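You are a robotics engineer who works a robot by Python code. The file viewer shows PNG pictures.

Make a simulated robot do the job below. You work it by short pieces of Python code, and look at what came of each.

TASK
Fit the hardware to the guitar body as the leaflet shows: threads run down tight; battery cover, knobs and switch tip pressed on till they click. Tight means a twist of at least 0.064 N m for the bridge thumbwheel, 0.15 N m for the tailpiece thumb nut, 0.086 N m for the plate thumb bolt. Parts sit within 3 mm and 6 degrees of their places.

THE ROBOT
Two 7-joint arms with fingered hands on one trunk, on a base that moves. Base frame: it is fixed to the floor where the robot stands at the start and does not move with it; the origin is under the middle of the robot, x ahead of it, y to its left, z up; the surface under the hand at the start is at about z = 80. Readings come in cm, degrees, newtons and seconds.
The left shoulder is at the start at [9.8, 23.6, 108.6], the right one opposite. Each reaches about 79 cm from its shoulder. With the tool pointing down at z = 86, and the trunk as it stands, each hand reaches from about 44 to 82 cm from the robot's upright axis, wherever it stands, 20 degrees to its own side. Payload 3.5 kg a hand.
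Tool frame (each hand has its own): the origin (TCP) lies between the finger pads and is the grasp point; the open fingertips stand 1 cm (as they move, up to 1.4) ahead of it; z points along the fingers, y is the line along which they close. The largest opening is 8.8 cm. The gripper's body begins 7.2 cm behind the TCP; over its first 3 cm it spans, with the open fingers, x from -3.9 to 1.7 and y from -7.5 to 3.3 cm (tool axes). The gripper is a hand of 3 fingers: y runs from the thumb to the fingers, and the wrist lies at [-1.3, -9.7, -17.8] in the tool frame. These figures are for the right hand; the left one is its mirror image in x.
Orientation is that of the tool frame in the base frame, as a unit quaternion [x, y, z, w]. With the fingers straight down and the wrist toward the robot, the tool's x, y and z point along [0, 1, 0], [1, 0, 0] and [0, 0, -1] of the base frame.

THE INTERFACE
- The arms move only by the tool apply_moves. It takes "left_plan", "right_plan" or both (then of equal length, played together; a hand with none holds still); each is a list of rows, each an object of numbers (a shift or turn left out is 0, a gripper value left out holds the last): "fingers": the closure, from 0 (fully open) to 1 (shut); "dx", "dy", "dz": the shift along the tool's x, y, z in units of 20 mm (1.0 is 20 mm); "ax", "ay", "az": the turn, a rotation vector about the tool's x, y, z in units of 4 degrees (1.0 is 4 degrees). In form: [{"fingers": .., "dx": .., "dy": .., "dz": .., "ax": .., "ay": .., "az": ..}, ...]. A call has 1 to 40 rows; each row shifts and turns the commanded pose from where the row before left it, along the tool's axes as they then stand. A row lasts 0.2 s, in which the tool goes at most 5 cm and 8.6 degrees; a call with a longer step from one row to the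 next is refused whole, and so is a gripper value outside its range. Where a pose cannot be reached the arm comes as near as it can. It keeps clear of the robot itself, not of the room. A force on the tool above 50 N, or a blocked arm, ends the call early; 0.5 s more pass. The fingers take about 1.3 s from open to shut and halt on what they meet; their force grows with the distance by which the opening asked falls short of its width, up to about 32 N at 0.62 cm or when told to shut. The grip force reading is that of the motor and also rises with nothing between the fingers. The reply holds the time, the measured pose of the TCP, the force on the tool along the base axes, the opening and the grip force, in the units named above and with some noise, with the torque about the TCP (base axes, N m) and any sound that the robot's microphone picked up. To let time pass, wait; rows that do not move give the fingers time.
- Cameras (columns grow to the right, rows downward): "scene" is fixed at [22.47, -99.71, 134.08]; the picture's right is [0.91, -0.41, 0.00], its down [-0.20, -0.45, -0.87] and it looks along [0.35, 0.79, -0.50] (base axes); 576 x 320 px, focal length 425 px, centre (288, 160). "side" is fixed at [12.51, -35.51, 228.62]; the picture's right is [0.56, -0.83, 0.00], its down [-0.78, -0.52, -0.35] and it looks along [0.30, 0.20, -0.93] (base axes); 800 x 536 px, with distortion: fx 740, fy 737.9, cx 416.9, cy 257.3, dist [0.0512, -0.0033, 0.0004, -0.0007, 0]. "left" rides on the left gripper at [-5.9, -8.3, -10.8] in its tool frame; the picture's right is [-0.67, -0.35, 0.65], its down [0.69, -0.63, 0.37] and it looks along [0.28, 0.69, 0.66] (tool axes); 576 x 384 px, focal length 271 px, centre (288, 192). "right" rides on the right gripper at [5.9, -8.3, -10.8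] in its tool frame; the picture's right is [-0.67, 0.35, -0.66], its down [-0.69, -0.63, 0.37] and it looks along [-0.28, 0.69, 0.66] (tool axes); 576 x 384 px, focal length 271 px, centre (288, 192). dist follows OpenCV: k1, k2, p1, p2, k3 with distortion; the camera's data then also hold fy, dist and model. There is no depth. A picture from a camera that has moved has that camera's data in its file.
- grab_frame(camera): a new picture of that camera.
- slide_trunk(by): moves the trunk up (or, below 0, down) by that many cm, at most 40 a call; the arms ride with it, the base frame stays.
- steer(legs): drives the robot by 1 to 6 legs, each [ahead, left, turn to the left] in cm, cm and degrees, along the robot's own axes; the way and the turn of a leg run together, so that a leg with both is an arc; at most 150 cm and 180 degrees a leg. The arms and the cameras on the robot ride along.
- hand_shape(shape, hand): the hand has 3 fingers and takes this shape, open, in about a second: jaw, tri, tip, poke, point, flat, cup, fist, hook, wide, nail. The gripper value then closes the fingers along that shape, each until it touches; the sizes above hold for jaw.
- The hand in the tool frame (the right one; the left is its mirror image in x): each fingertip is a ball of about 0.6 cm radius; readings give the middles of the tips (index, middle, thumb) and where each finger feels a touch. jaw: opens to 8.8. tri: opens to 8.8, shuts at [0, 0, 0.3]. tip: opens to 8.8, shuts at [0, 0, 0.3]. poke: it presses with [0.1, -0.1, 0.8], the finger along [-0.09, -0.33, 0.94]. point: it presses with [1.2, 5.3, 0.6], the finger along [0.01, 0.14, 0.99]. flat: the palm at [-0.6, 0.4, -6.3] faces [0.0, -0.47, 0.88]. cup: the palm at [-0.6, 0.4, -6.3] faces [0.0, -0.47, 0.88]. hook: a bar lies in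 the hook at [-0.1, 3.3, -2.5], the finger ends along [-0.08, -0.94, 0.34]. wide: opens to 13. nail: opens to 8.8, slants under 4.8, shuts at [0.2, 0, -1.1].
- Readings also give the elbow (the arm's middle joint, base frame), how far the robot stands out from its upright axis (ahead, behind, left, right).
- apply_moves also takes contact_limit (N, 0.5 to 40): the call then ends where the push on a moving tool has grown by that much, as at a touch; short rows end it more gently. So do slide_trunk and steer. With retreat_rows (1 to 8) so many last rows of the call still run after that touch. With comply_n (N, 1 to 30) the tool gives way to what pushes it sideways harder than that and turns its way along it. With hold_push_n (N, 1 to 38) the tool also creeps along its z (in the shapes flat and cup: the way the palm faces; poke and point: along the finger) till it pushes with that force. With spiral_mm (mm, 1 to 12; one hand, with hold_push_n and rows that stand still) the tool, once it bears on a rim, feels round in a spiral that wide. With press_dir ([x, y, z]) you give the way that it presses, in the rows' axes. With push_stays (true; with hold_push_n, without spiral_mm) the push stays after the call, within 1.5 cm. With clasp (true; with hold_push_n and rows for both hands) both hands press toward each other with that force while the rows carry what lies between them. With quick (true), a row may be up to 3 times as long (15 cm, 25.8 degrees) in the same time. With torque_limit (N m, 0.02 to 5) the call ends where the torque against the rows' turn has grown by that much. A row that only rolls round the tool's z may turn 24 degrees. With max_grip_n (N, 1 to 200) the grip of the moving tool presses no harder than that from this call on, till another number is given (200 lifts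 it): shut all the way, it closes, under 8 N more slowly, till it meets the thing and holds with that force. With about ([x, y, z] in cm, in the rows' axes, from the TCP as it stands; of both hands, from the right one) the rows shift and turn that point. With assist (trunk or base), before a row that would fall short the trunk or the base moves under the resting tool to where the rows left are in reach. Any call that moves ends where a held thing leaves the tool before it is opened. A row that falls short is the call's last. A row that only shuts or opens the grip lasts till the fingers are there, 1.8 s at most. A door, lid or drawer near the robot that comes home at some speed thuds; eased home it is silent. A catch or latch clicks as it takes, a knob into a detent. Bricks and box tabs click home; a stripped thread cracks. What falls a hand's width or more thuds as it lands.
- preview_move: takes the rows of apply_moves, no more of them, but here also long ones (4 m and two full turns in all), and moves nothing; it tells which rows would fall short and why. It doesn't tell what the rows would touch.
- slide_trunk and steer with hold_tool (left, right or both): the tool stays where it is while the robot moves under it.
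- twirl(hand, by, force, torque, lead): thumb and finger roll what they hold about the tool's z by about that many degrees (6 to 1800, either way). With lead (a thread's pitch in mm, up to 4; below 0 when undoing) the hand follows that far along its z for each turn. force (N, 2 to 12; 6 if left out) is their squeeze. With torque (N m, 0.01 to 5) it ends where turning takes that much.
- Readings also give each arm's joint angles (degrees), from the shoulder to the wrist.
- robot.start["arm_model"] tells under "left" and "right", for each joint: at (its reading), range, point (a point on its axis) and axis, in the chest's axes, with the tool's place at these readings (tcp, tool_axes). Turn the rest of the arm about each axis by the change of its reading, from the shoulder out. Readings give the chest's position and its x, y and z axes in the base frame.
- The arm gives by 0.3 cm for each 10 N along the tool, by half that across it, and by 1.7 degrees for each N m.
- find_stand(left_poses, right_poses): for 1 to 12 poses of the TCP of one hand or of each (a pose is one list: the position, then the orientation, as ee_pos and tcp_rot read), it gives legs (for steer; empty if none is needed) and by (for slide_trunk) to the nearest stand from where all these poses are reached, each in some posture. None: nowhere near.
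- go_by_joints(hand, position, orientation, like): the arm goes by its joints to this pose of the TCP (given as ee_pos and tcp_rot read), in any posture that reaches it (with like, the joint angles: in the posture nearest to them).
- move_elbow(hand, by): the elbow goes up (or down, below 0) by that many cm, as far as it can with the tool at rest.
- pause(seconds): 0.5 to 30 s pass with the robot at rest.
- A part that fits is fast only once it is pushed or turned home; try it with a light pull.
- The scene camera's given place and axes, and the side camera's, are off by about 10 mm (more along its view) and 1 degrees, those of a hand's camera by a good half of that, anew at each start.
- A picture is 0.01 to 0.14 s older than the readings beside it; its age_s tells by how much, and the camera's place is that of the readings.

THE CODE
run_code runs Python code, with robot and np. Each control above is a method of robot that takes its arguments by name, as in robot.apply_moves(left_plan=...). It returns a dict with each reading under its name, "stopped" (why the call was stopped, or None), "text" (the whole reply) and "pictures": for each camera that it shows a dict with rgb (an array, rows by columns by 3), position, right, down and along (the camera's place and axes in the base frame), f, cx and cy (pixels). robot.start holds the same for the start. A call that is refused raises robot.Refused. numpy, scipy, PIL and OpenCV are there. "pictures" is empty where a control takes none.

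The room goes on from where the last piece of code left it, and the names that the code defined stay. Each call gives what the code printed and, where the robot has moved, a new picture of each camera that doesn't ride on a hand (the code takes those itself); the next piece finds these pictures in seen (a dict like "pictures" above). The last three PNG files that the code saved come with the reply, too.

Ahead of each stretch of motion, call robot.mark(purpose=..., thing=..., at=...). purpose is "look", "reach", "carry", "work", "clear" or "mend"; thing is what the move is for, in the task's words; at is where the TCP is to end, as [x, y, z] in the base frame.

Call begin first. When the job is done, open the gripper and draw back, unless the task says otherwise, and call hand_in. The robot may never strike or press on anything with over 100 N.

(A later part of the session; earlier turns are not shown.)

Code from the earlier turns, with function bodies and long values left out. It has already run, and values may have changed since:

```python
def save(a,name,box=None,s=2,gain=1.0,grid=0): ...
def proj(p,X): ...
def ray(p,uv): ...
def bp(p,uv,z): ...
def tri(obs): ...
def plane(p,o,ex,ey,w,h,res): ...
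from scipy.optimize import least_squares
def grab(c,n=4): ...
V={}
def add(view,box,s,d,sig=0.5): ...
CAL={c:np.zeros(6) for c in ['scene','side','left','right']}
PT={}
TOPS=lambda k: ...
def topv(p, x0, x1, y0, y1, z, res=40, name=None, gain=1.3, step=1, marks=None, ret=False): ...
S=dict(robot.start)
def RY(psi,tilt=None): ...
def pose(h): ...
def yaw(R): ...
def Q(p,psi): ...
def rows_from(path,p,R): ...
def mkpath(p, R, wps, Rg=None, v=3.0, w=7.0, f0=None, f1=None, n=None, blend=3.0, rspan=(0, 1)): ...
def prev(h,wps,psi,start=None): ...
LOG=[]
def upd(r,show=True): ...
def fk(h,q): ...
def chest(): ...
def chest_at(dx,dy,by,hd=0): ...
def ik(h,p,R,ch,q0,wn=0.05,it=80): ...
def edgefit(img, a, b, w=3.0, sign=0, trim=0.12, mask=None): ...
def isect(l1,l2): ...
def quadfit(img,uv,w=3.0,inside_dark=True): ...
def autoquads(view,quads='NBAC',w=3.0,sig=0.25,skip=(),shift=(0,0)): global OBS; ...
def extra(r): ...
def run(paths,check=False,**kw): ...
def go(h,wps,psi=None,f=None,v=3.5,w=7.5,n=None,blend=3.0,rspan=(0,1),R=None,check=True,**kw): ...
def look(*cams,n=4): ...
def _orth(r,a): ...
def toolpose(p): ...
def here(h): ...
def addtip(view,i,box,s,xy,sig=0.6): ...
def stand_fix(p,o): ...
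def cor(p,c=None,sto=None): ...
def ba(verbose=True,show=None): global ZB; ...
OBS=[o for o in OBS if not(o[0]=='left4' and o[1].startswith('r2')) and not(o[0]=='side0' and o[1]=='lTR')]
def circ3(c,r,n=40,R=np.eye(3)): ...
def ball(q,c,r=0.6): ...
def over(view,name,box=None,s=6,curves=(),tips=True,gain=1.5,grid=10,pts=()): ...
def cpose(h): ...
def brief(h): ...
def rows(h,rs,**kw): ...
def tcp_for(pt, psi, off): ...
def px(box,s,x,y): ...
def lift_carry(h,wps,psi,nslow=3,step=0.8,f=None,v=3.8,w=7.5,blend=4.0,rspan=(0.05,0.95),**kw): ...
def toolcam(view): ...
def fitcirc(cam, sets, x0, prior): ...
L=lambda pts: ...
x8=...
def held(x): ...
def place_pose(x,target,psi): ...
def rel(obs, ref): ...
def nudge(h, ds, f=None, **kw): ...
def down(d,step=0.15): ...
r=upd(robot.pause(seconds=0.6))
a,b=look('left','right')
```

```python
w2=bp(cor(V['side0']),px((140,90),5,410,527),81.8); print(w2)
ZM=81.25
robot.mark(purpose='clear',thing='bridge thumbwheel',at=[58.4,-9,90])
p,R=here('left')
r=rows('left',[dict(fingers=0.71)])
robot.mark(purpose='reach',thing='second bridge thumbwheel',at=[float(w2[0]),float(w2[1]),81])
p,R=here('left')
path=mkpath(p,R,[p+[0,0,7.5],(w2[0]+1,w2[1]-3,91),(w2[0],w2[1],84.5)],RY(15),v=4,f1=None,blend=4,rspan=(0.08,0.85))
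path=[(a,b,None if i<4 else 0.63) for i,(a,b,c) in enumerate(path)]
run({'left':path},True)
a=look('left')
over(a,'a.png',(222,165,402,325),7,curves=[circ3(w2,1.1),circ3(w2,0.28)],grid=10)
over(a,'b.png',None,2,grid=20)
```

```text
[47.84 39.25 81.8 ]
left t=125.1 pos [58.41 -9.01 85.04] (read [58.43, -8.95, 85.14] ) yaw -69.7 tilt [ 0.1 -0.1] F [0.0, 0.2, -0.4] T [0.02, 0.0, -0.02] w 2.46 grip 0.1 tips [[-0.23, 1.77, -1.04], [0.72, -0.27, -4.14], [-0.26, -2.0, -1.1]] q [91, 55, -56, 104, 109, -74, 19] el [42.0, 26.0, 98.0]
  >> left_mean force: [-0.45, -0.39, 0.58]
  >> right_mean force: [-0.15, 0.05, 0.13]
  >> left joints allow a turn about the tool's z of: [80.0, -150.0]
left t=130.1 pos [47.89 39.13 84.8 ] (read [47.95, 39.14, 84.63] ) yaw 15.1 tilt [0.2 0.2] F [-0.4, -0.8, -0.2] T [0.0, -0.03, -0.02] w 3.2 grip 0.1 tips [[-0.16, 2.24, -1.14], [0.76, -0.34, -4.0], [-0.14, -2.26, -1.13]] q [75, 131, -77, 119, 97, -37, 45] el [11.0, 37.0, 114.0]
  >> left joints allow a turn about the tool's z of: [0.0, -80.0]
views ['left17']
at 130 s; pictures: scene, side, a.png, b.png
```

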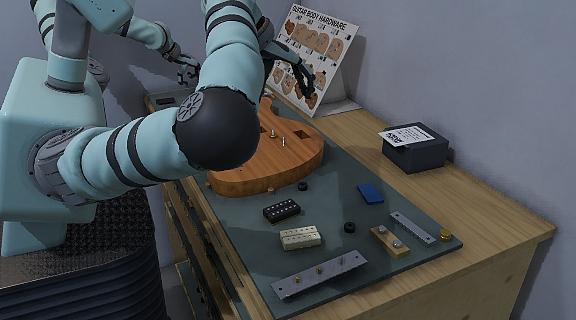

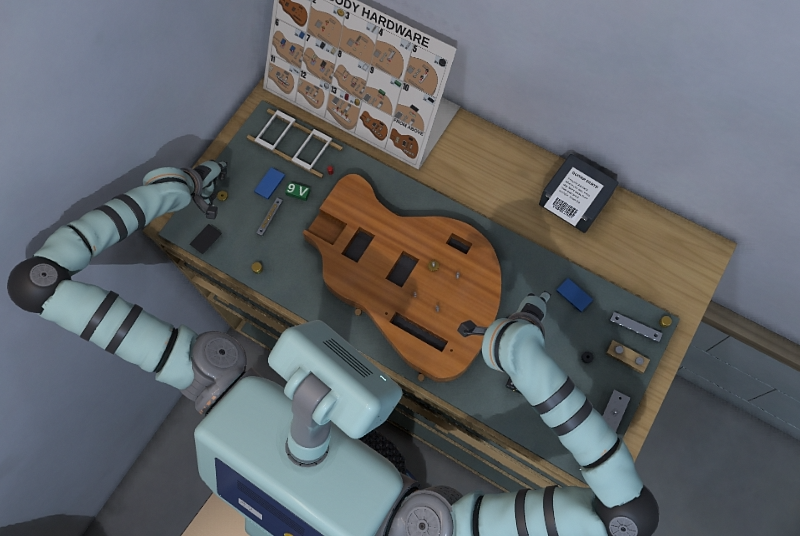

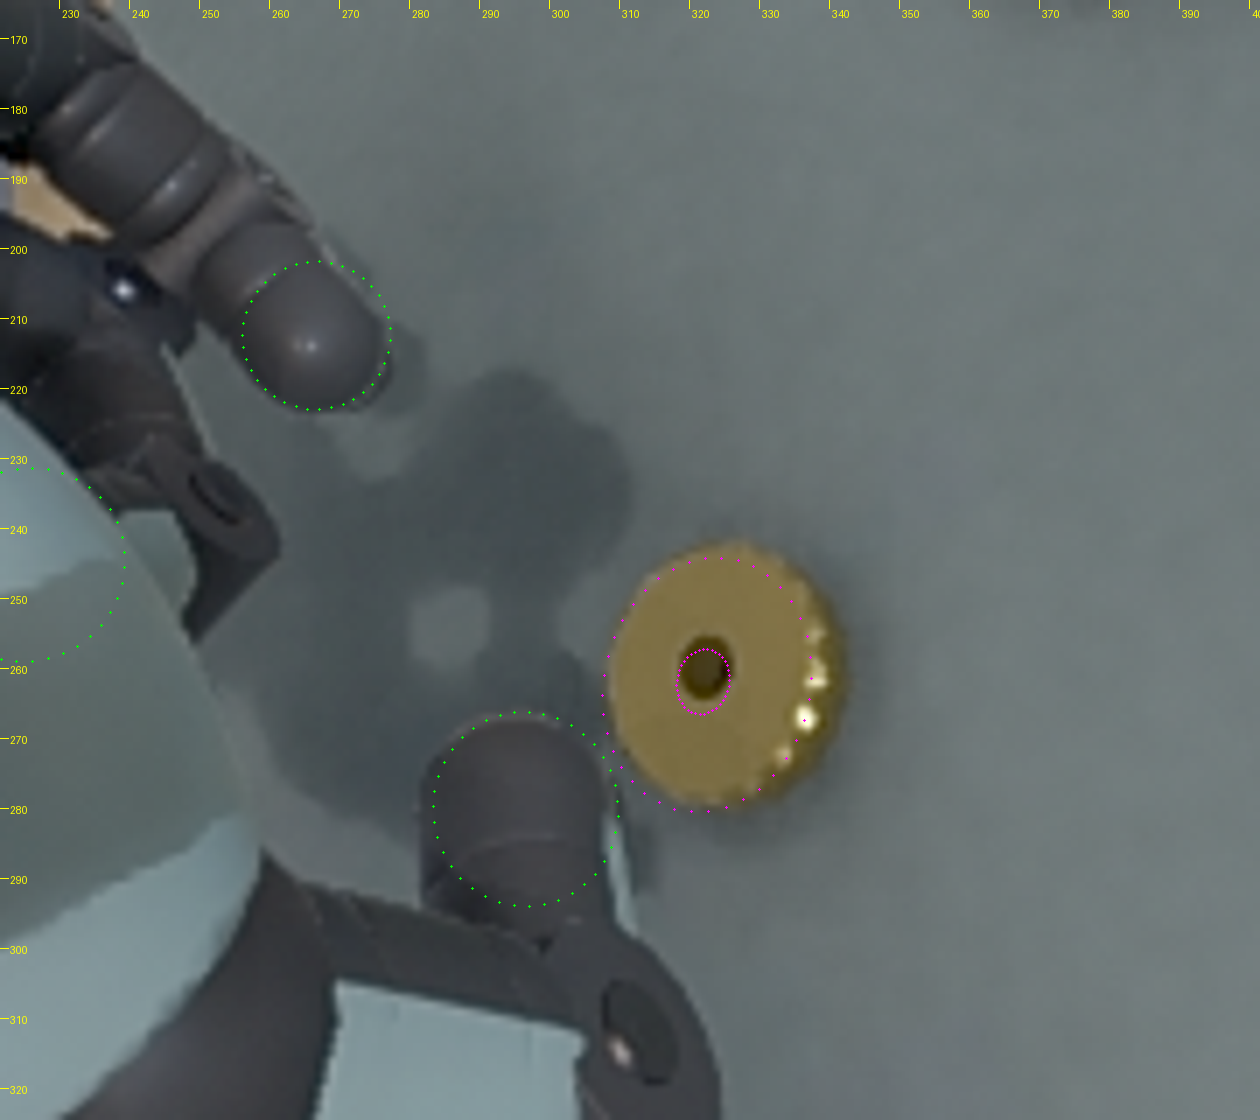

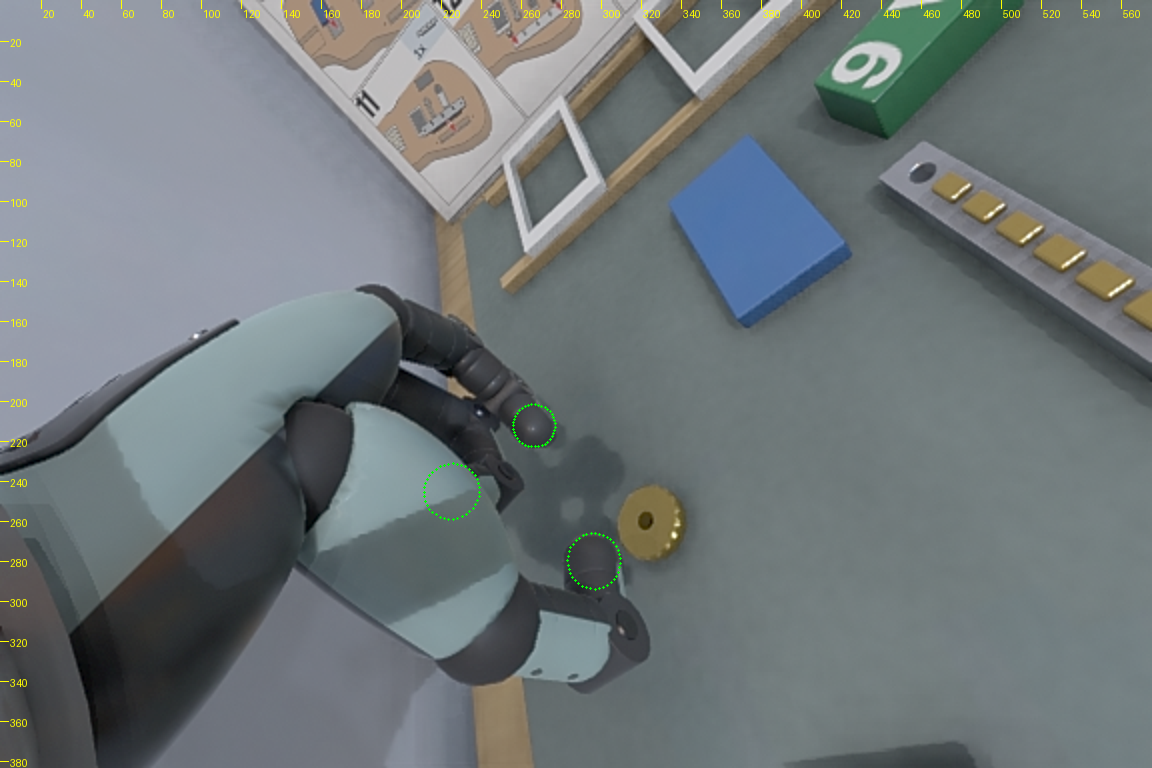

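```python
V['side17']=grab('side',8)
u=px((222,165),7,706,668); w2=bp(cor(V['left17']),u,81.8); print(w2)
OBS.append(('left17','wh2',u,0.4))
def nail_down(h,c,psi,off,f,zc=None,push=3,v=1.5):
    # bring the tool point off over c and set the nails on the surface zc
    zc=ZM if zc is None else zc
    t=tcp_for([c[0],c[1],0],psi,[off[0],off[1],0]); p,R=cpose(h)
    zt=zc-0.45
    path=mkpath(p,R,[(t[0],t[1],min(p[2]-0.5,zt+2.0)),(t[0],t[1],zt+0.25)],RY(psi),v=v,f1=f,blend=1.0,rspan=(0,0.6))
    run({h:path},True)
    return rows(h,[dict(dz=0.07),dict(dz=0.05)]+[{}]*3,hold_push_n=push)
nail_down('left',w2,15,(-0.16,-0.03),0.63)
a=look('left')
over(a,'a.png',(222,165,362,305),6)
```

```text
[47.95 39.18 81.8 ]
left t=131.4 pos [47.8  39.17 81.02] (read [47.83, 39.32, 81.07] ) yaw 15.2 tilt [0.2 0.2] F [0.5, -0.1, 0.0] T [0.02, 0.0, 0.01] w 3.2 grip 0.1 tips [[-0.16, 2.24, -1.14], [0.76, -0.34, -4.0], [-0.14, -2.26, -1.13]] q [75, 128, -83, 119, 86, -32, 51] el [12.0, 38.0, 112.0]
  >> left joints allow a turn about the tool's z of: [0.0, -80.0]
left t=132.6 pos [47.89 39.28 80.67] (read [47.79, 39.27, 80.81] ) yaw 15.1 tilt [ 0.1 -0.1] F [1.0, 1.2, 3.7] T [0.03, -0.07, 0.01] w 3.3 grip 0.1 tips [[-0.04, 2.32, -1.12], [0.76, -0.34, -4.0], [-0.12, -2.34, -1.13]] q [75, 128, -83, 119, 86, -31, 50] el [13.0, 38.0, 113.0]
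  >> left_mean force: [1.16, 0.78, 3.81]
  >> left_touch: [[-0.38, 2.02, -0.44], -, -]
  >> right_mean force: [-0.07, 0.17, -0.18]
  >> left joints allow a turn about the tool's z of: [0.0, -80.0]
views ['left18']
at 133 s; pictures: scene, side, a.png
```

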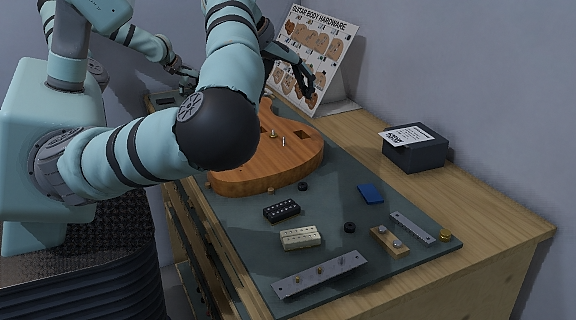

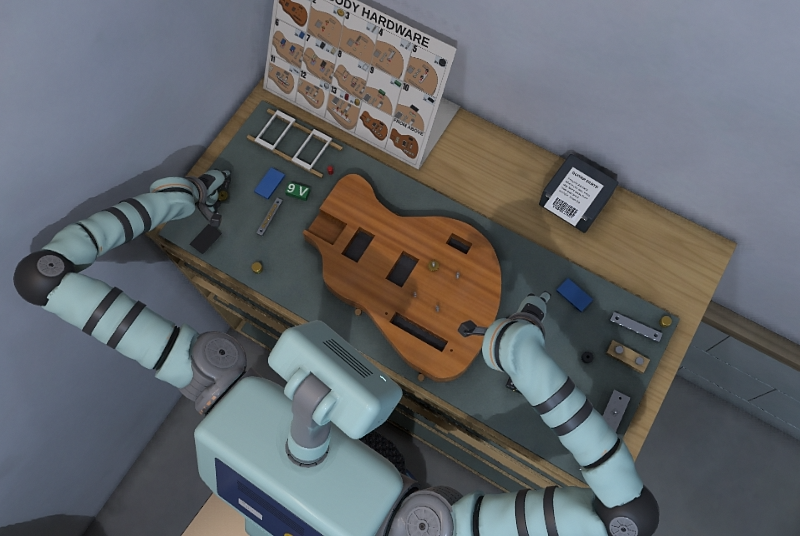

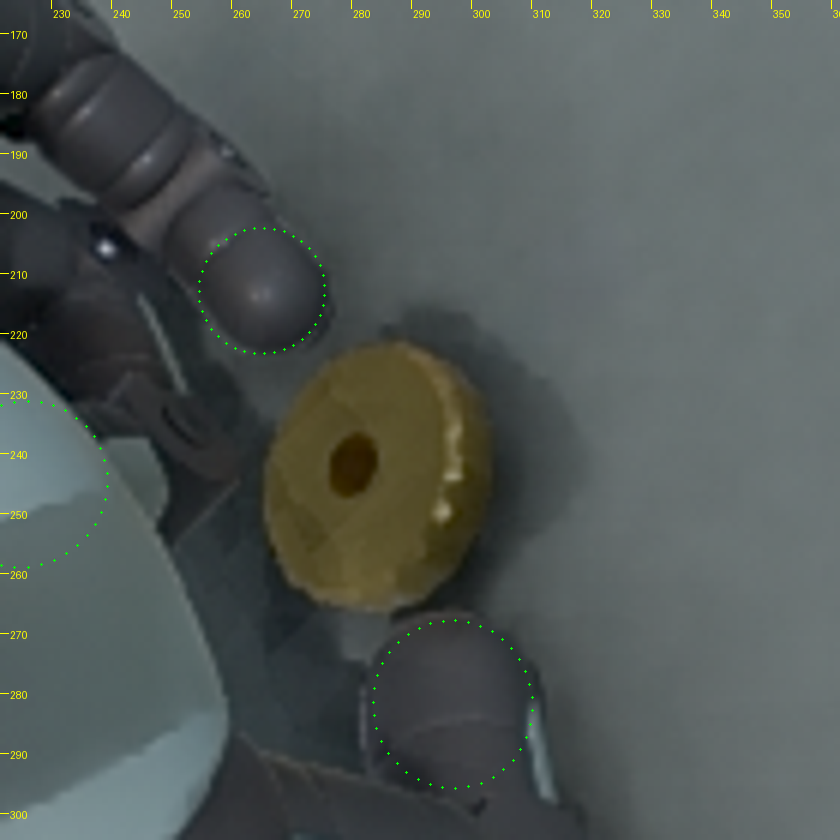

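```python
r=rows('left',[dict(fingers=1.0)],hold_push_n=3,max_grip_n=5)
a0=look('left')
if 1.3<S['left_gripper_width']<2.3:
    t=tcp_for(PT['bnt'],-20,[-0.15,-0.1,0])
    robot.mark(purpose='carry',thing='second bridge thumbwheel',at=[float(t[0]),float(t[1]),85.6])
    lift_carry('left',[91.5,(t[0],t[1]+2,91.5),(t[0],t[1],88.6)],-20)
    a,b=look('left','right')
    over(a,'a.png',(262,215,342,285),15,tips=False,grid=5,pts=[PT['bnt'],PT['bnb']])
    over(b,'b.png',(0,30,160,240),5,tips=False,grid=10,pts=[PT['bnt'],PT['bnb']])
over(a0,'c.png',(262,215,342,285),10,tips=False,grid=5)
```

```text
left t=134.8 pos [47.87 39.27 80.61] (read [47.76, 39.26, 80.67] ) yaw 15.1 tilt [ 0.1 -0.1] F [1.4, -0.2, 2.9] T [-0.02, -0.01, -0.01] w 1.81 grip 4.7 tips [[-0.27, 1.36, -1.08], [0.71, -0.31, -4.69], [-0.15, -1.61, -1.22]] q [75, 128, -83, 119, 86, -31, 50] el [13.0, 38.0, 113.0]
  >> left_touch: [[-0.08, 0.99, -0.76], -, [-0.18, -1.08, -1.08]]
  >> left joints allow a turn about the tool's z of: [0.0, -80.0]
views ['left19']
left t=140.2 pos [50.92 -9.24 88.51] (read [50.95, -9.29, 88.38] ) yaw -20.0 tilt [-0.1  0.4] F [-0.1, -0.2, -0.8] T [0.0, 0.02, -0.01] w 1.58 grip 4.8 tips [[-0.23, 1.32, -1.17], [0.64, -0.18, -4.77], [-0.02, -1.58, -1.1]] q [102, 54, -62, 130, 98, -107, 112] el [43.0, 24.0, 103.0]
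  >> left_touch: [[-0.07, 0.95, -0.86], -, [-0.03, -1.19, -0.5]]
  >> left joints allow a turn about the tool's z of: [120.0, -100.0]
views ['left20', 'right20']
at 140 s; pictures: scene, side, a.png, b.png, c.png
```

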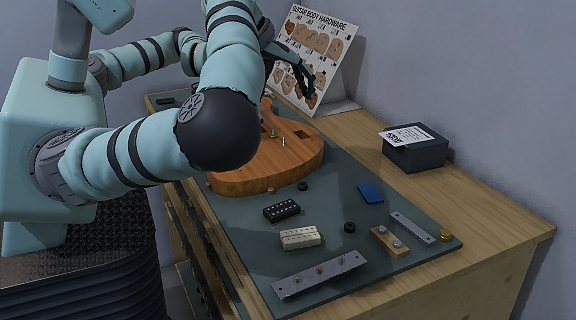

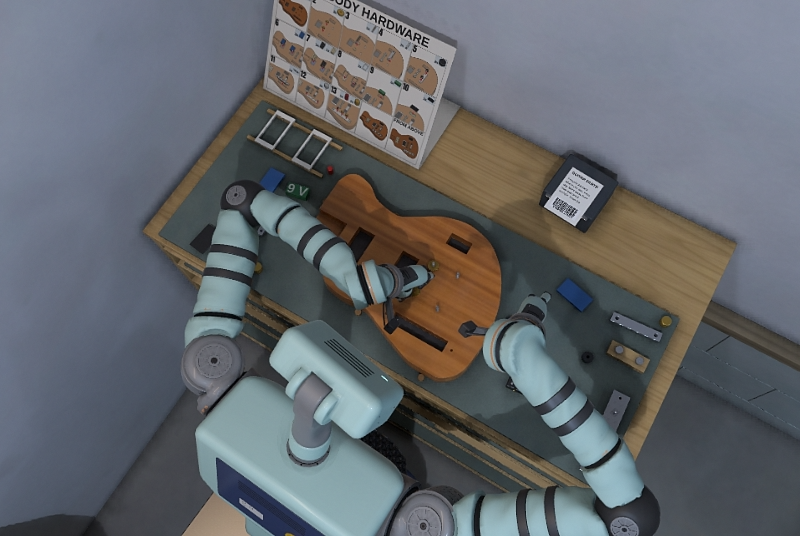

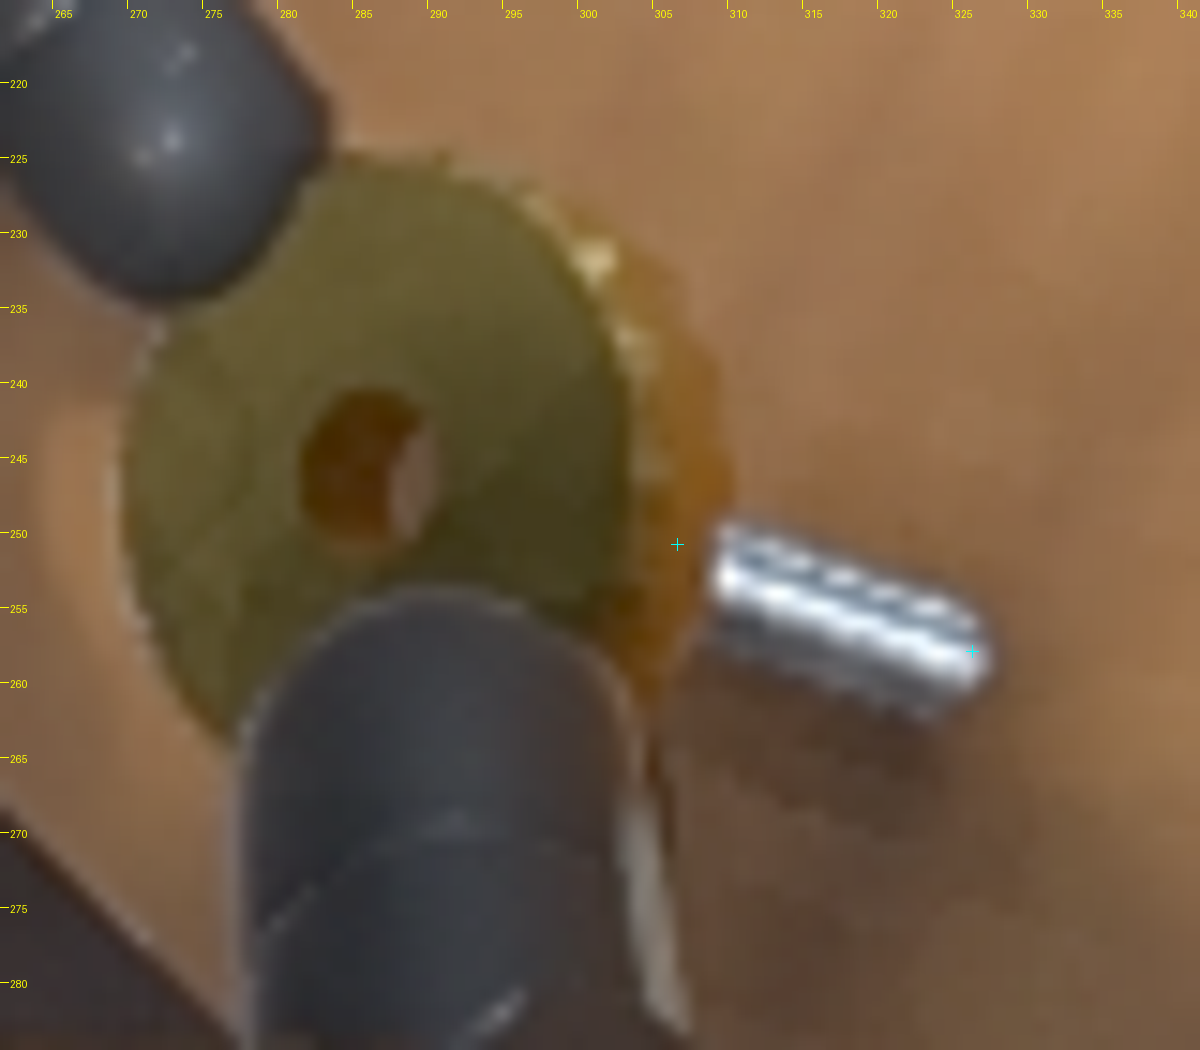

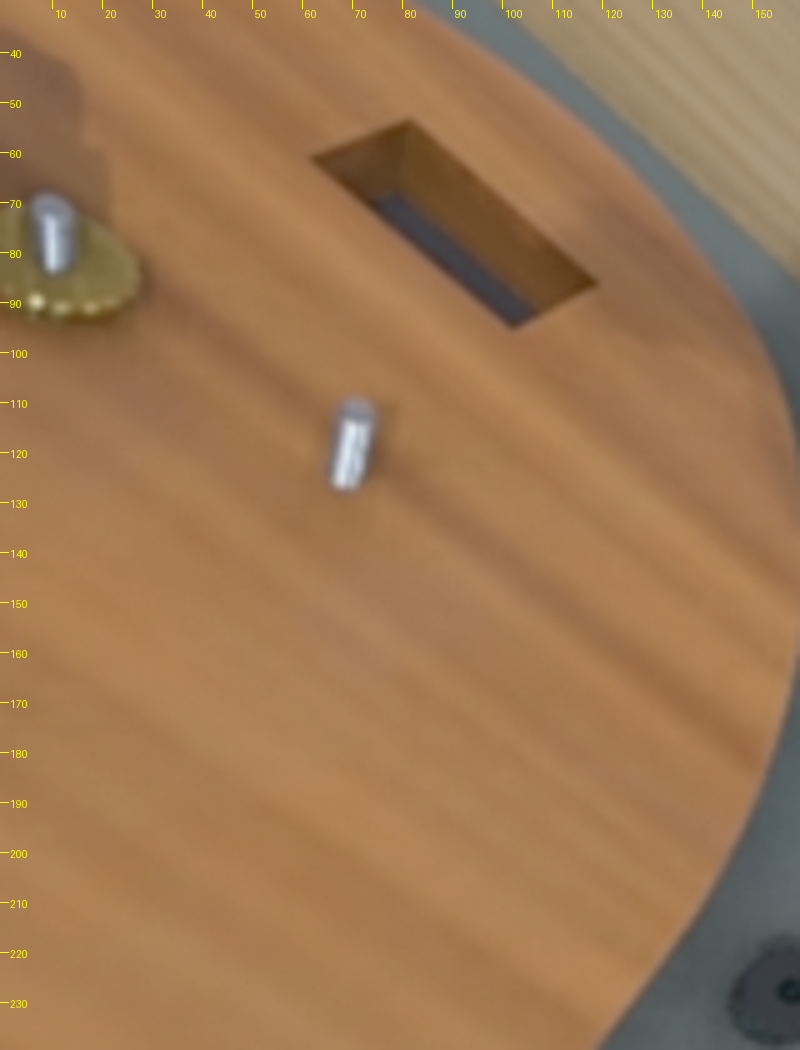

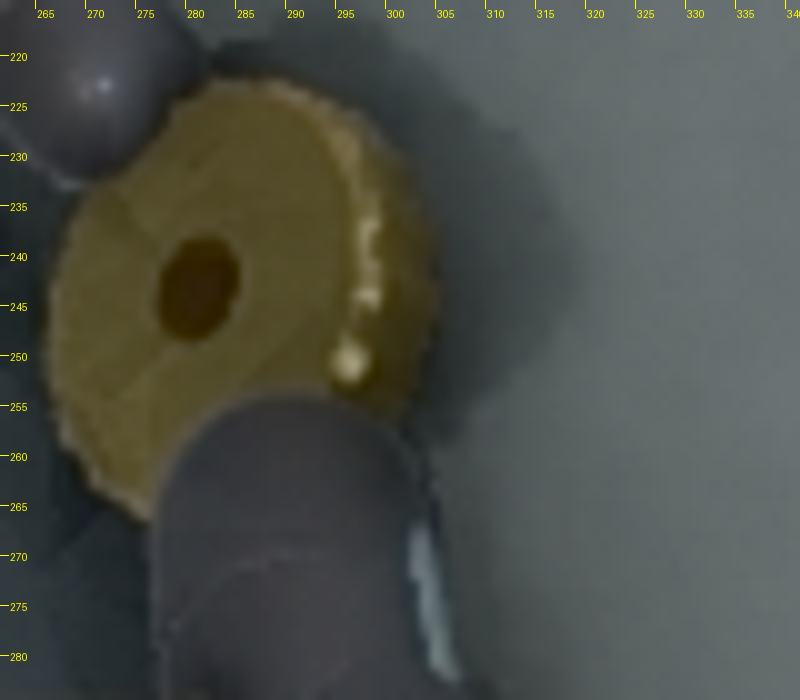

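```python
B=(262,215); L=lambda pts:[px(B,15,*p) for p in pts]
rim=L([(345,158),(410,160),(480,188),(545,240),(595,315),(625,400),(633,480),(625,560),(165,335),(133,400),(122,490),(132,590),(165,675),(215,735)])
hole=L([(372,388),(325,410),(300,470),(312,528),(360,556),(410,535),(437,470),(420,408)])
bot=L([(680,275),(718,360),(736,470),(715,570),(685,660)]); bh=L([(422,422),(396,455),(388,500),(402,545)])
x20=fitcirc(toolcam('left20'),[(rim,x8[5],0),(hole,x8[6],0),(bot,1.1,x8[7]),(bh,x8[6],x8[7])],[0,0,-1,0,0],lambda x:[(x[0]+0.15)/0.1,(x[1]+0.12)/0.1])
pb=bp(cor(V['left20']),px(B,15,935,652),ZB); print(pb,PT['bnb'])
tgt=np.r_[0.5*(pb[:2]+PT['bnb'][:2]),87.4+0.57+0.3]
t,Rt=place_pose(x20,tgt,-20)
go('left',t,R=Rt,n=4)
a=look('left')
tp,R=toolpose(V[a]); c=tp+R@x20[:3]; print('wheel',c)
over(a,'a.png',(262,205,342,285),14,tips=False,grid=5,pts=[PT['bnt'],PT['bnb'],c])
over(a,'b.png',None,2,tips=False,grid=20,pts=[PT[k] for k in('tnt','tnb','tft','tfb','bft','Cfl','Cfr','Cnr','Cnl','HL','HR','Bnr','Bnl')])
```

```text
[ -0.17  -0.17  -0.78 -11.54  -0.97] [0.03 0.05 0.06 1.11 1.01] rms 0.85
[51.03 -9.35 85.4 ] [50.87 -9.45 85.41]
left t=141.5 pos [50.86 -9.23 87.39] (read [51.07, -9.25, 87.32] ) yaw -19.9 tilt [-10.7   4.4] F [0.3, -0.6, -0.2] T [-0.02, -0.02, -0.04] w 1.57 grip 4.5 tips [[-0.21, 1.18, -1.07], [0.64, -0.18, -4.77], [-0.2, -1.5, -1.16]] q [105, 52, -64, 121, 109, -108, 106] el [44.0, 22.0, 104.0]
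  >> left_touch: [[0.0, 0.89, -0.75], -, [0.05, -1.18, -0.48]]
  >> left joints allow a turn about the tool's z of: [110.0, -90.0]
views ['left21']
wheel [50.79 -9.39 88.18]
at 141 s; pictures: scene, side, a.png, b.png
```

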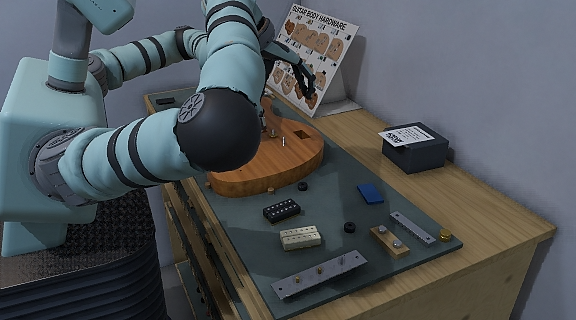

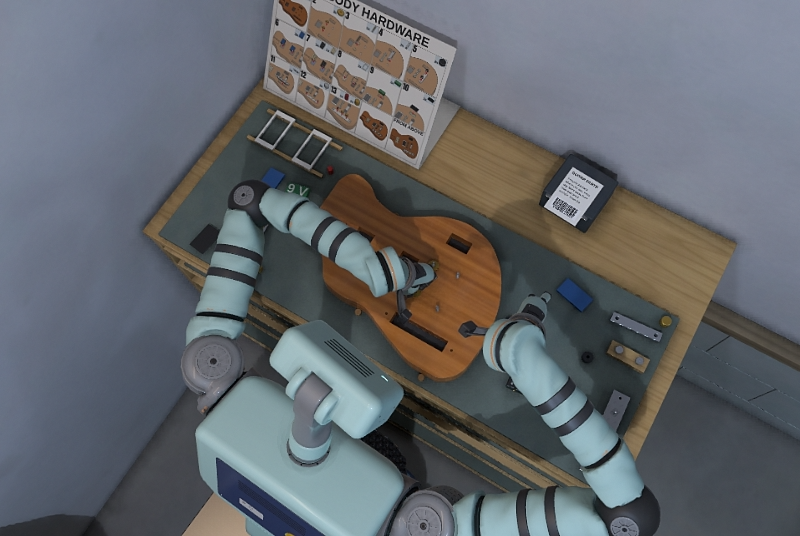

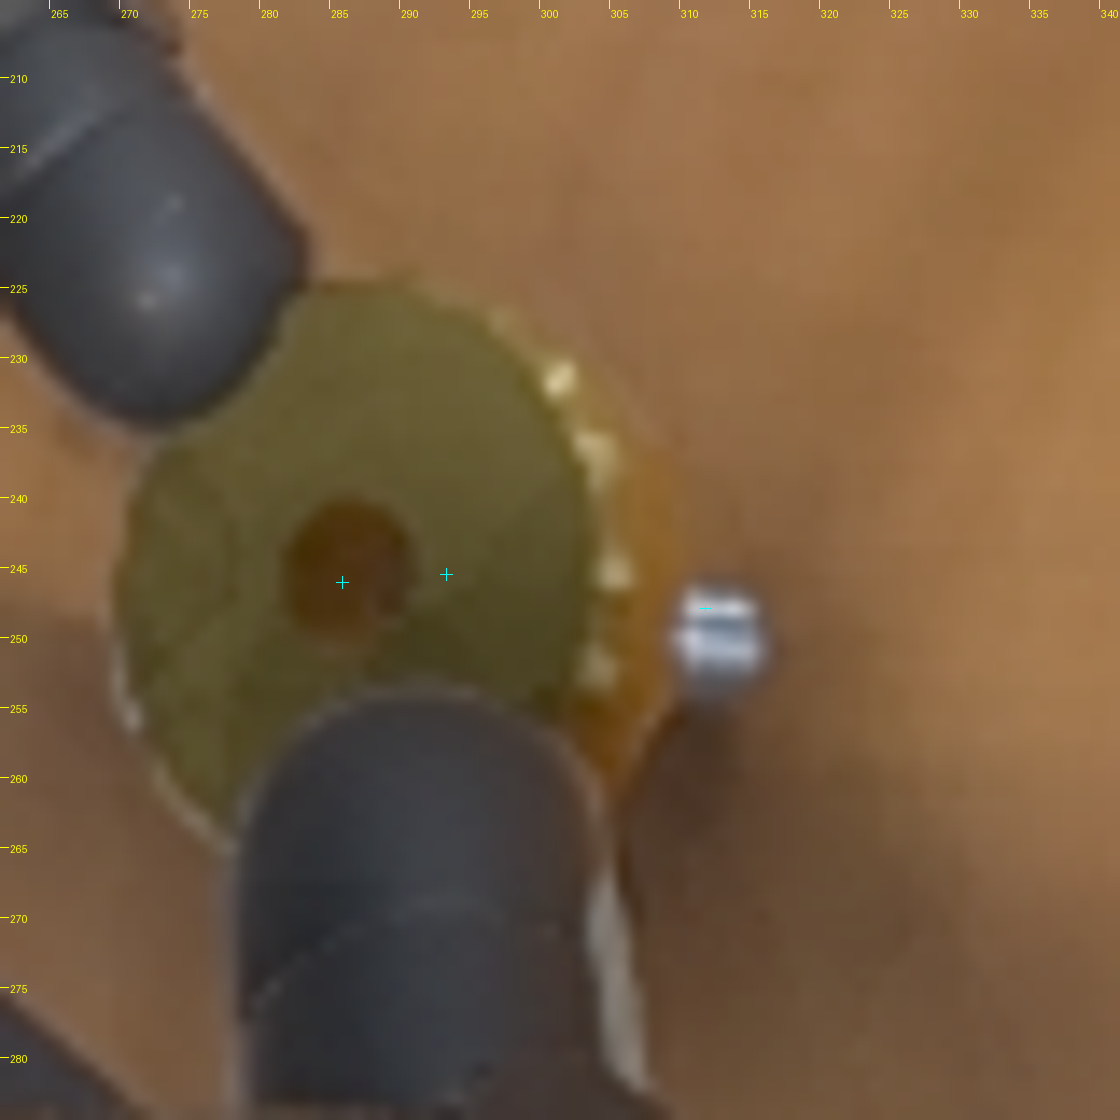

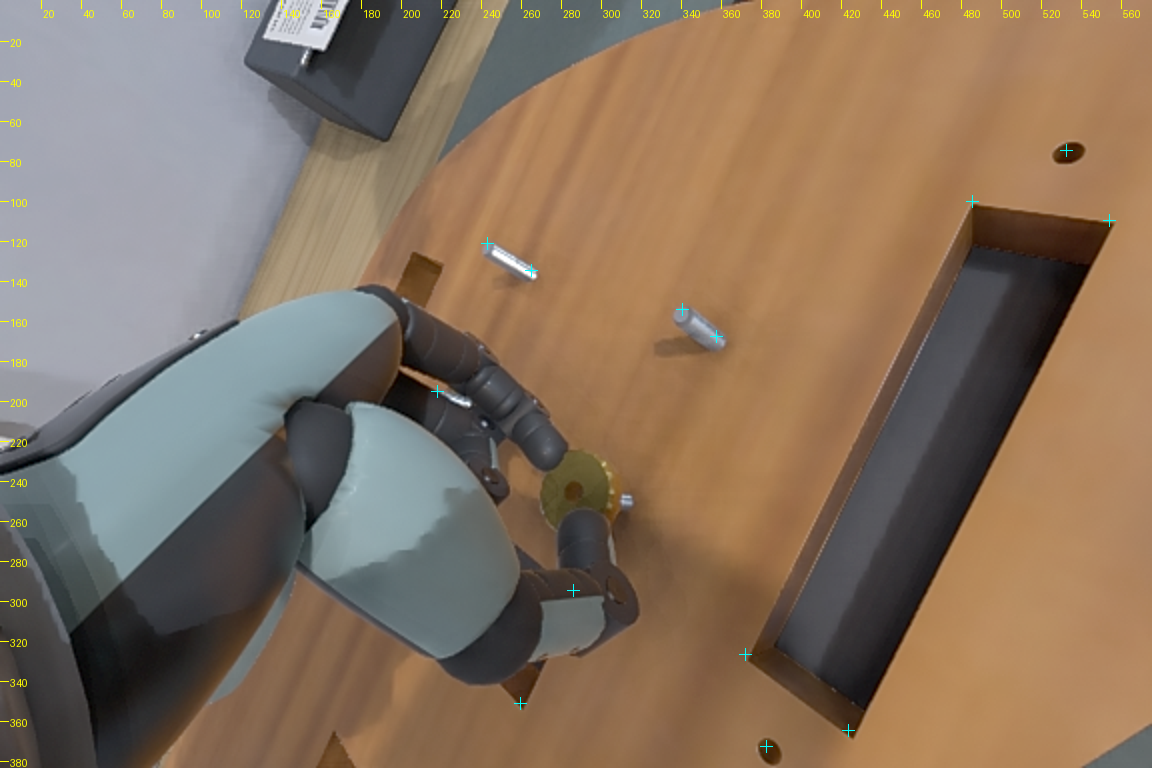

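```python
def pnp(view,obs=None,st=0.15,sr=0.12,quiet=False):
    p=V[view]; p.pop('dv',None)
    if obs is None: obs=[(k,u,s) for v,k,u,s in OBS if v==view and k in PT]
    X=np.array([PT[k] if isinstance(k,str) else k for k,u,s in obs]); U=np.array([u for k,u,s in obs]); sg=np.array([s for k,u,s in obs])
    f=lambda x:np.r_[((proj(cor(p,CAL[p['cam']]+x),X)-U)/np.maximum(sg,0.4)[:,None]).ravel(),x[:3]/st,x[3:]/sr]
    s=least_squares(f,np.zeros(6),loss='soft_l1',f_scale=2); p['dv']=s.x
    M=np.stack([p['right'],p['down'],p['along']],1)
    if not quiet: print(view,'pnp shift',M@s.x[:3],'rot',s.x[3:],'res',dict(zip([k if isinstance(k,str) else '' for k,u,s_ in obs],(proj(cor(p),X)-U).round(1).tolist())))
def truetool(view):
    p=V[view]; q=cor(p); q0=cor(p,CAL[p['cam']],{}); tp,R=toolpose(p)
    A=np.stack([q[k] for k in('right','down','along')],1)@np.stack([q0[k] for k in('right','down','along')],1).T
    return q['position']+A@(tp-q0['position']),A@R
def toolcam(view):
    p=V[view]; q=cor(p,CAL[p['cam']],{}); tp,R=toolpose(p); o=dict(q)
    o['position']=R.T@(q['position']-tp)
    for k in('right','down','along'): o[k]=R.T@q[k]
    return o
print(list(autoquads('left21','C',w=4)))
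add('left21',(0,0),2,dict(HR=(1068.5,153),HL=(769,751.5),tnt=(681,315),tnb=(717,342),tft=(488,249),tfb=(532,274),Bnl=(522,709),Afr=(415,252),Anr=(443,264)),0.6)
add('left21',(262,205),14,dict(bnb=(722,640)),0.5)
add('left20',(262,215),15,dict(bnb=(935,652)),0.5)
add('left17',(0,0),2,dict(r1fr=(564,95),r1fl=(502,158),r1nr=(607,187),r1nl=(527,253),r2nl=(695,96),brf=(923,173)),0.6)
add('side17',(0,0),1,{})
add('left0',(250,150),5,dict(brf=(547,949)),0.5)
import inspect
SIGV=[0.06,0.06,0.06,0.04,0.04,0.04]
src_patch=True
# widen the per-view pose freedom in the adjustment
code=ba.__code__; ba.__code__=code.replace(co_consts=tuple((tuple(SIGV) if c==(0.02,0.02,0.02,0.03,0.03,0.03) else c) for c in code.co_consts))
def patch(code):
    return code.replace(co_consts=tuple(tuple(SIGV) if (isinstance(c,tuple) and c==(0.02,0.02,0.02,0.03,0.03,0.03)) else (patch(c) if inspect.iscode(c) else c) for c in code.co_consts))
ba.__code__=patch(ba.__code__)
ba(False,['bft','bnt','bnb','tft','tnt','HL','HR','brn','brf'])
pnp('left21')
tp,R=truetool('left21'); c=tp+R@x20[:3]; cb=tp+R@(x20[:3]+held(x20)[1][:,2]*0.57); print(tp,c,cb,PT['bnt'])
```

```text
['Cfl', 'Cfr', 'Cnr', 'Cnl']
ZB 85.43 +- 0.05 stands {0: array([-0.08,  0.04,  0.02])}
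scene [ 0.53 -0.67 -0.4  -0.22 -0.6  -0.41] [0.29 0.27 0.29 0.15 0.15 0.15]
side [ 0.11  0.04  0.42  0.17 -0.04  0.33] [0.4  0.46 0.21 0.17 0.15 0.09]
left [-0.11 -0.27 -0.03  0.48  0.5   0.11] [0.03 0.03 0.06 0.08 0.09 0.06]
right [ 0.21  0.53  0.83  0.33  0.1  -0.1 ] [0.05 0.05 0.09 0.13 0.13 0.07]
tips [[-0.8, -1.1], [-0.6, -0.3], [0.1, 1.4], [1.3, -0.8], [0.2, 0.9], [-0.2, -0.5], [0.1, 0.7], [0.2, 0.2]]
left0 rms 0.48 [('lBR', [0.4, -1.9])] [ 0.   -0.11 -0.03  0.03  0.01 -0.01]
left1 rms 0.06 [] [ 0.04 -0.03 -0.05  0.02  0.02  0.01]
left17 rms 0.27 [] [-0.03  0.05  0.03 -0.01 -0.01 -0.  ]
left2 rms 0.51 [('r1nr', [-0.1, 1.6])] [ 0.06  0.05  0.   -0.01  0.01 -0.01]
left20 rms 0.40 [] [ 0.11  0.04 -0.02 -0.01  0.01 -0.  ]
left21 rms 0.48 [] [-0.04 -0.06  0.05  0.02 -0.01  0.04]
left3 rms 0.67 [('r1fr', [-1.8, -0.0]), ('r1nr', [-0.1, -1.7])] [-0.01  0.    0.02 -0.03 -0.04 -0.03]
left4 rms 0.42 [] [-0.08 -0.15  0.04  0.02 -0.   -0.01]
left5 rms 0.41 [] [ 0.03  0.01 -0.02 -0.    0.    0.01]
left6 rms 0.10 [] [-0.04  0.03 -0.   -0.   -0.    0.  ]
left7 rms 0.03 [] [ 0.    0.01 -0.   -0.    0.   -0.  ]
left9 rms 0.73 [('tnb', [0.3, 1.7])] [-0.    0.14 -0.03 -0.02  0.01  0.01]
right0 rms 0.40 [] [ 0.02 -0.02 -0.02  0.04 -0.01 -0.04]
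right1 rms 0.24 [] [-0.1  -0.1  -0.05  0.01 -0.02  0.02]
right2 rms 0.42 [] [ 0.06  0.04  0.08 -0.03  0.03  0.01]
right3 rms 0.30 [] [ 0.01  0.05  0.03 -0.02  0.01 -0.01]
right9 rms 0.32 [] [-0.   -0.03 -0.03  0.01 -0.01  0.01]
scene0 rms 0.36 [] 
side0 rms 0.23 [] 
side2 rms 0.22 [] 
bft [58.24 -8.98 87.42] [0.06 0.04 0.06]
bnt [50.85 -9.38 87.45] [0.05 0.04 0.12]
bnb [50.86 -9.39 85.43] [0.05 0.04 0.05]
tft [ 58.91 -14.37  87.81] [0.06 0.04 0.07]
tnt [ 50.74 -14.78  87.81] [0.06 0.04 0.08]
HL [44.6  -6.61 85.43] [0.05 0.04 0.05]
HR [ 45.41 -21.57  85.43] [0.06 0.05 0.05]
brn [45.93 26.87 82.07] [0.09 0.08 0.17]
brf [53.19 28.01 82.15] [0.08 0.06 0.12]
left21 pnp shift [ 0.07 -0.05 -0.  ] rot [ 0.02 -0.07  0.08] res {'Cfl': [0.2, 0.0], 'Cfr': [0.2, 0.2], 'Cnr': [-0.2, -0.1], 'Cnl': [-0.1, -0.2], 'HR': [0.1, 0.0], 'HL': [0.0, 0.3], 'tnt': [0.5, -0.1], 'tnb': [-0.1, -0.2], 'tft': [0.2, -0.3], 'tfb': [0.1, 0.3], 'Bnl': [-0.1, 0.1], 'Afr': [-1.0, -0.3], 'Anr': [0.7, 0.0], 'bnb': [-0.5, 0.1]}
[50.94 -9.27 87.4 ] [50.87 -9.44 88.19] [50.87 -9.44 87.62] [50.85 -9.38 87.45]
at 141 s; pictures: none, as the robot has not moved
```

```python
p,R=here('left'); p1=p+[-0.01,0.06,-0.02]
path=[(p1,R,None)]+[(p1-[0,0,0.15*(i+1)],R,None) for i in range(8)]
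p2=path[-1][0]; t=p2.copy(); t[2]-=0.95; t[:2]+=(R@x20[:3])[:2]-(RY(-20)@np.array([-0.15,-0.13,-0.9]))[:2]
path+=mkpath(p2,R,[t],RY(-20),n=7)
r=run({'left':path},contact_limit=3)
a=look('left')
over(a,'a.png',(242,185,362,305),9,tips=False,grid=5,pts=[PT['bnt'],PT['bnb']])
```

```text
left t=145.1 pos [51.   -9.26 85.58] (read [51.09, -9.18, 85.61] ) yaw -20.0 tilt [-2.5  1.3] F [0.8, 0.2, -0.2] T [0.0, 0.01, 0.01] w 1.59 grip 4.5 tips [[-0.24, 1.3, -1.12], [0.64, -0.18, -4.77], [-0.19, -1.48, -1.19]] q [99, 53, -63, 129, 95, -107, 110] el [43.0, 24.0, 101.0]
  >> left_touch: [[-0.18, 1.03, -0.79], -, [0.02, -1.11, -0.56]]
  >> left joints allow a turn about the tool's z of: [130.0, -100.0]
  >> stopped in row 16 (left hand): the force on the tool changed by as much as was asked; the commanded pose now lies on the row's line, as far along as the tool got
views ['left22']
at 145 s; pictures: scene, side, a.png
```

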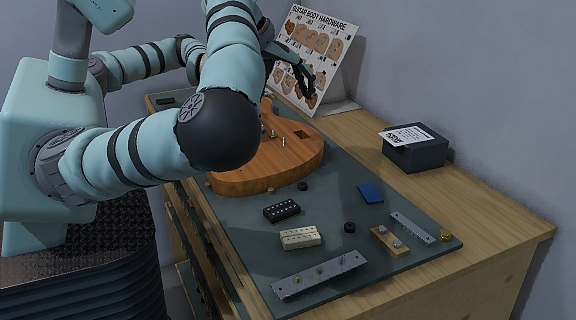

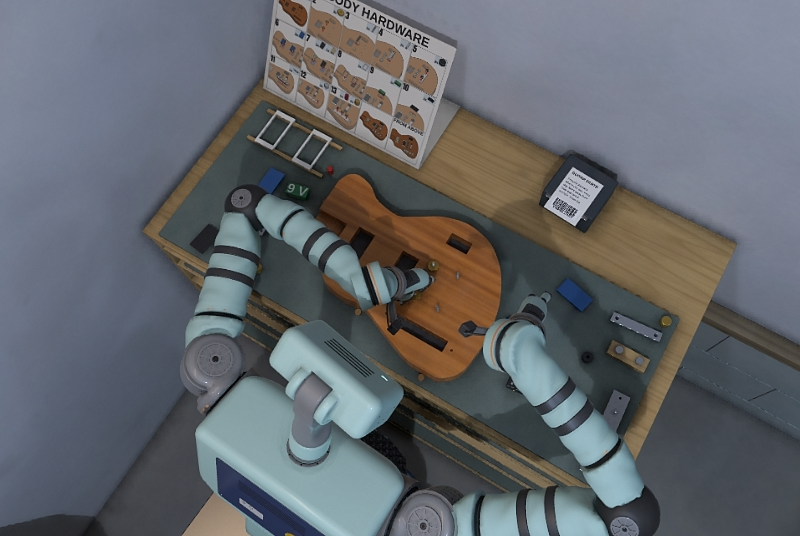

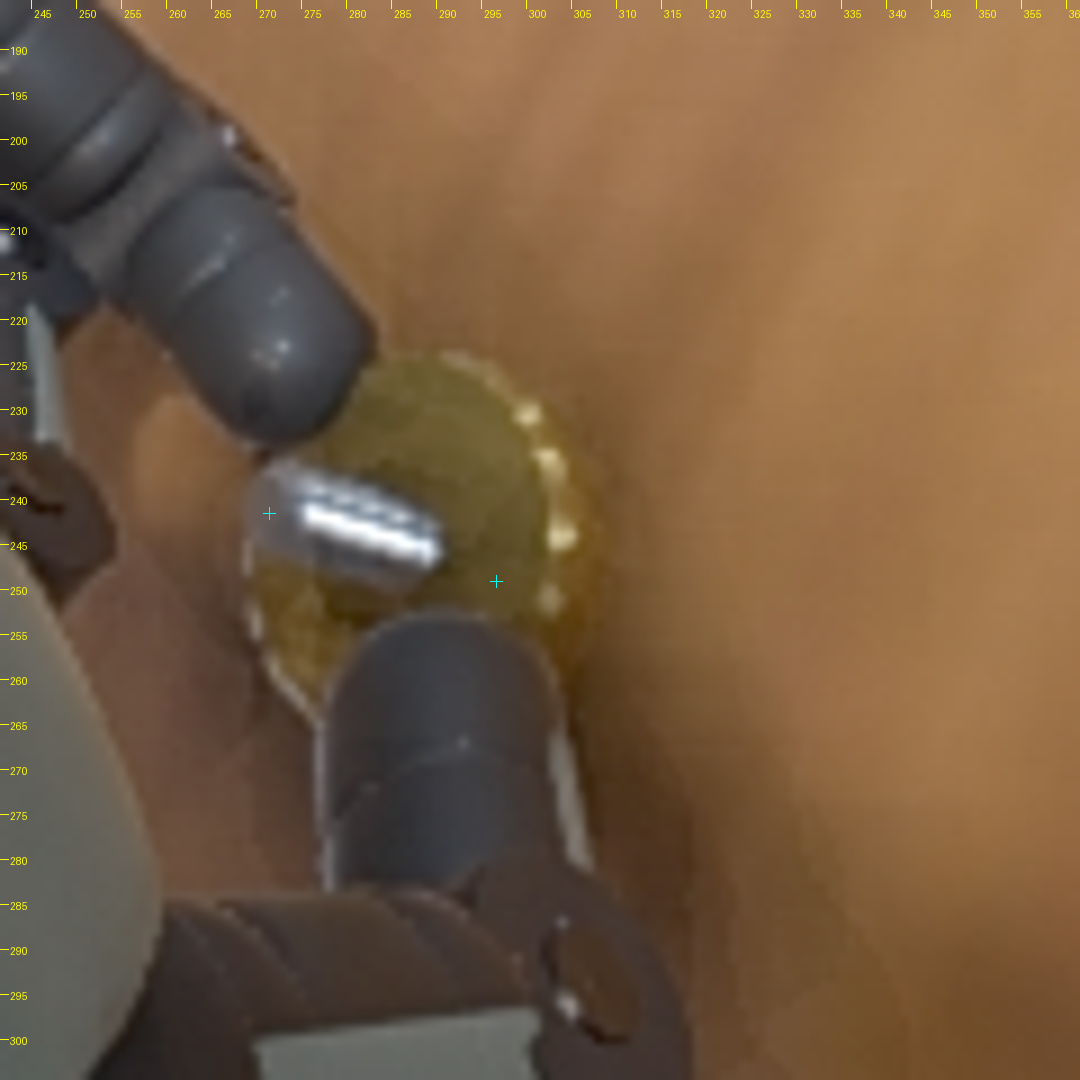

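```python
robot.mark(purpose='work',thing='second bridge thumbwheel',at=[51.0,-9.3,85.1])
p,R=here('left')
path=[(p,R,0.69)]+mkpath(p,R,[p+[0.0,0.0,-0.27]],RY(-20),n=2,f1=0.69)
run({'left':path})
r=upd(robot.twirl(hand='left',by=1440,force=7,torque=0.095,lead=0.8)); brief('left'); extra(r)
a=look('left')
over(a,'a.png',(242,185,362,305),7,tips=True,grid=5,pts=[PT['bnt'],PT['bnb']])
```

```text
left t=146.9 pos [50.99 -9.22 85.28] (read [51.17, -9.23, 85.28] ) yaw -20.1 tilt [0.3 0.2] F [0.0, -0.8, 0.1] T [0.0, 0.0, 0.01] w 2.71 grip 0.1 tips [[-0.07, 1.94, -1.05], [0.69, -0.3, -4.0], [-0.02, -2.03, -1.24]] q [97, 53, -63, 131, 91, -106, 112] el [43.0, 24.0, 100.0]
  >> left joints allow a turn about the tool's z of: [130.0, -100.0]
left t=208.5 pos [51.06 -9.21 85.21] (read [51.13, -9.03, 85.08] ) yaw -20.2 tilt [0.3 0.2] F [0.2, 0.1, 0.8] T [-0.02, 0.0, -0.03] w 2.33 grip 0.0 tips [[-0.93, 1.7, -1.07], [0.71, -0.2, -4.13], [0.41, -1.72, -1.19]] q [97, 53, -63, 131, 90, -106, 112] el [43.0, 24.0, 100.0]
  >> left_mean force: [0.6, -0.24, -0.08]
  >> right_mean force: [0.05, 0.0, -0.01]
  >> fingers rolled: 986.0
  >> strokes: 30
views ['left23']
at 209 s; pictures: scene, side, a.png
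```

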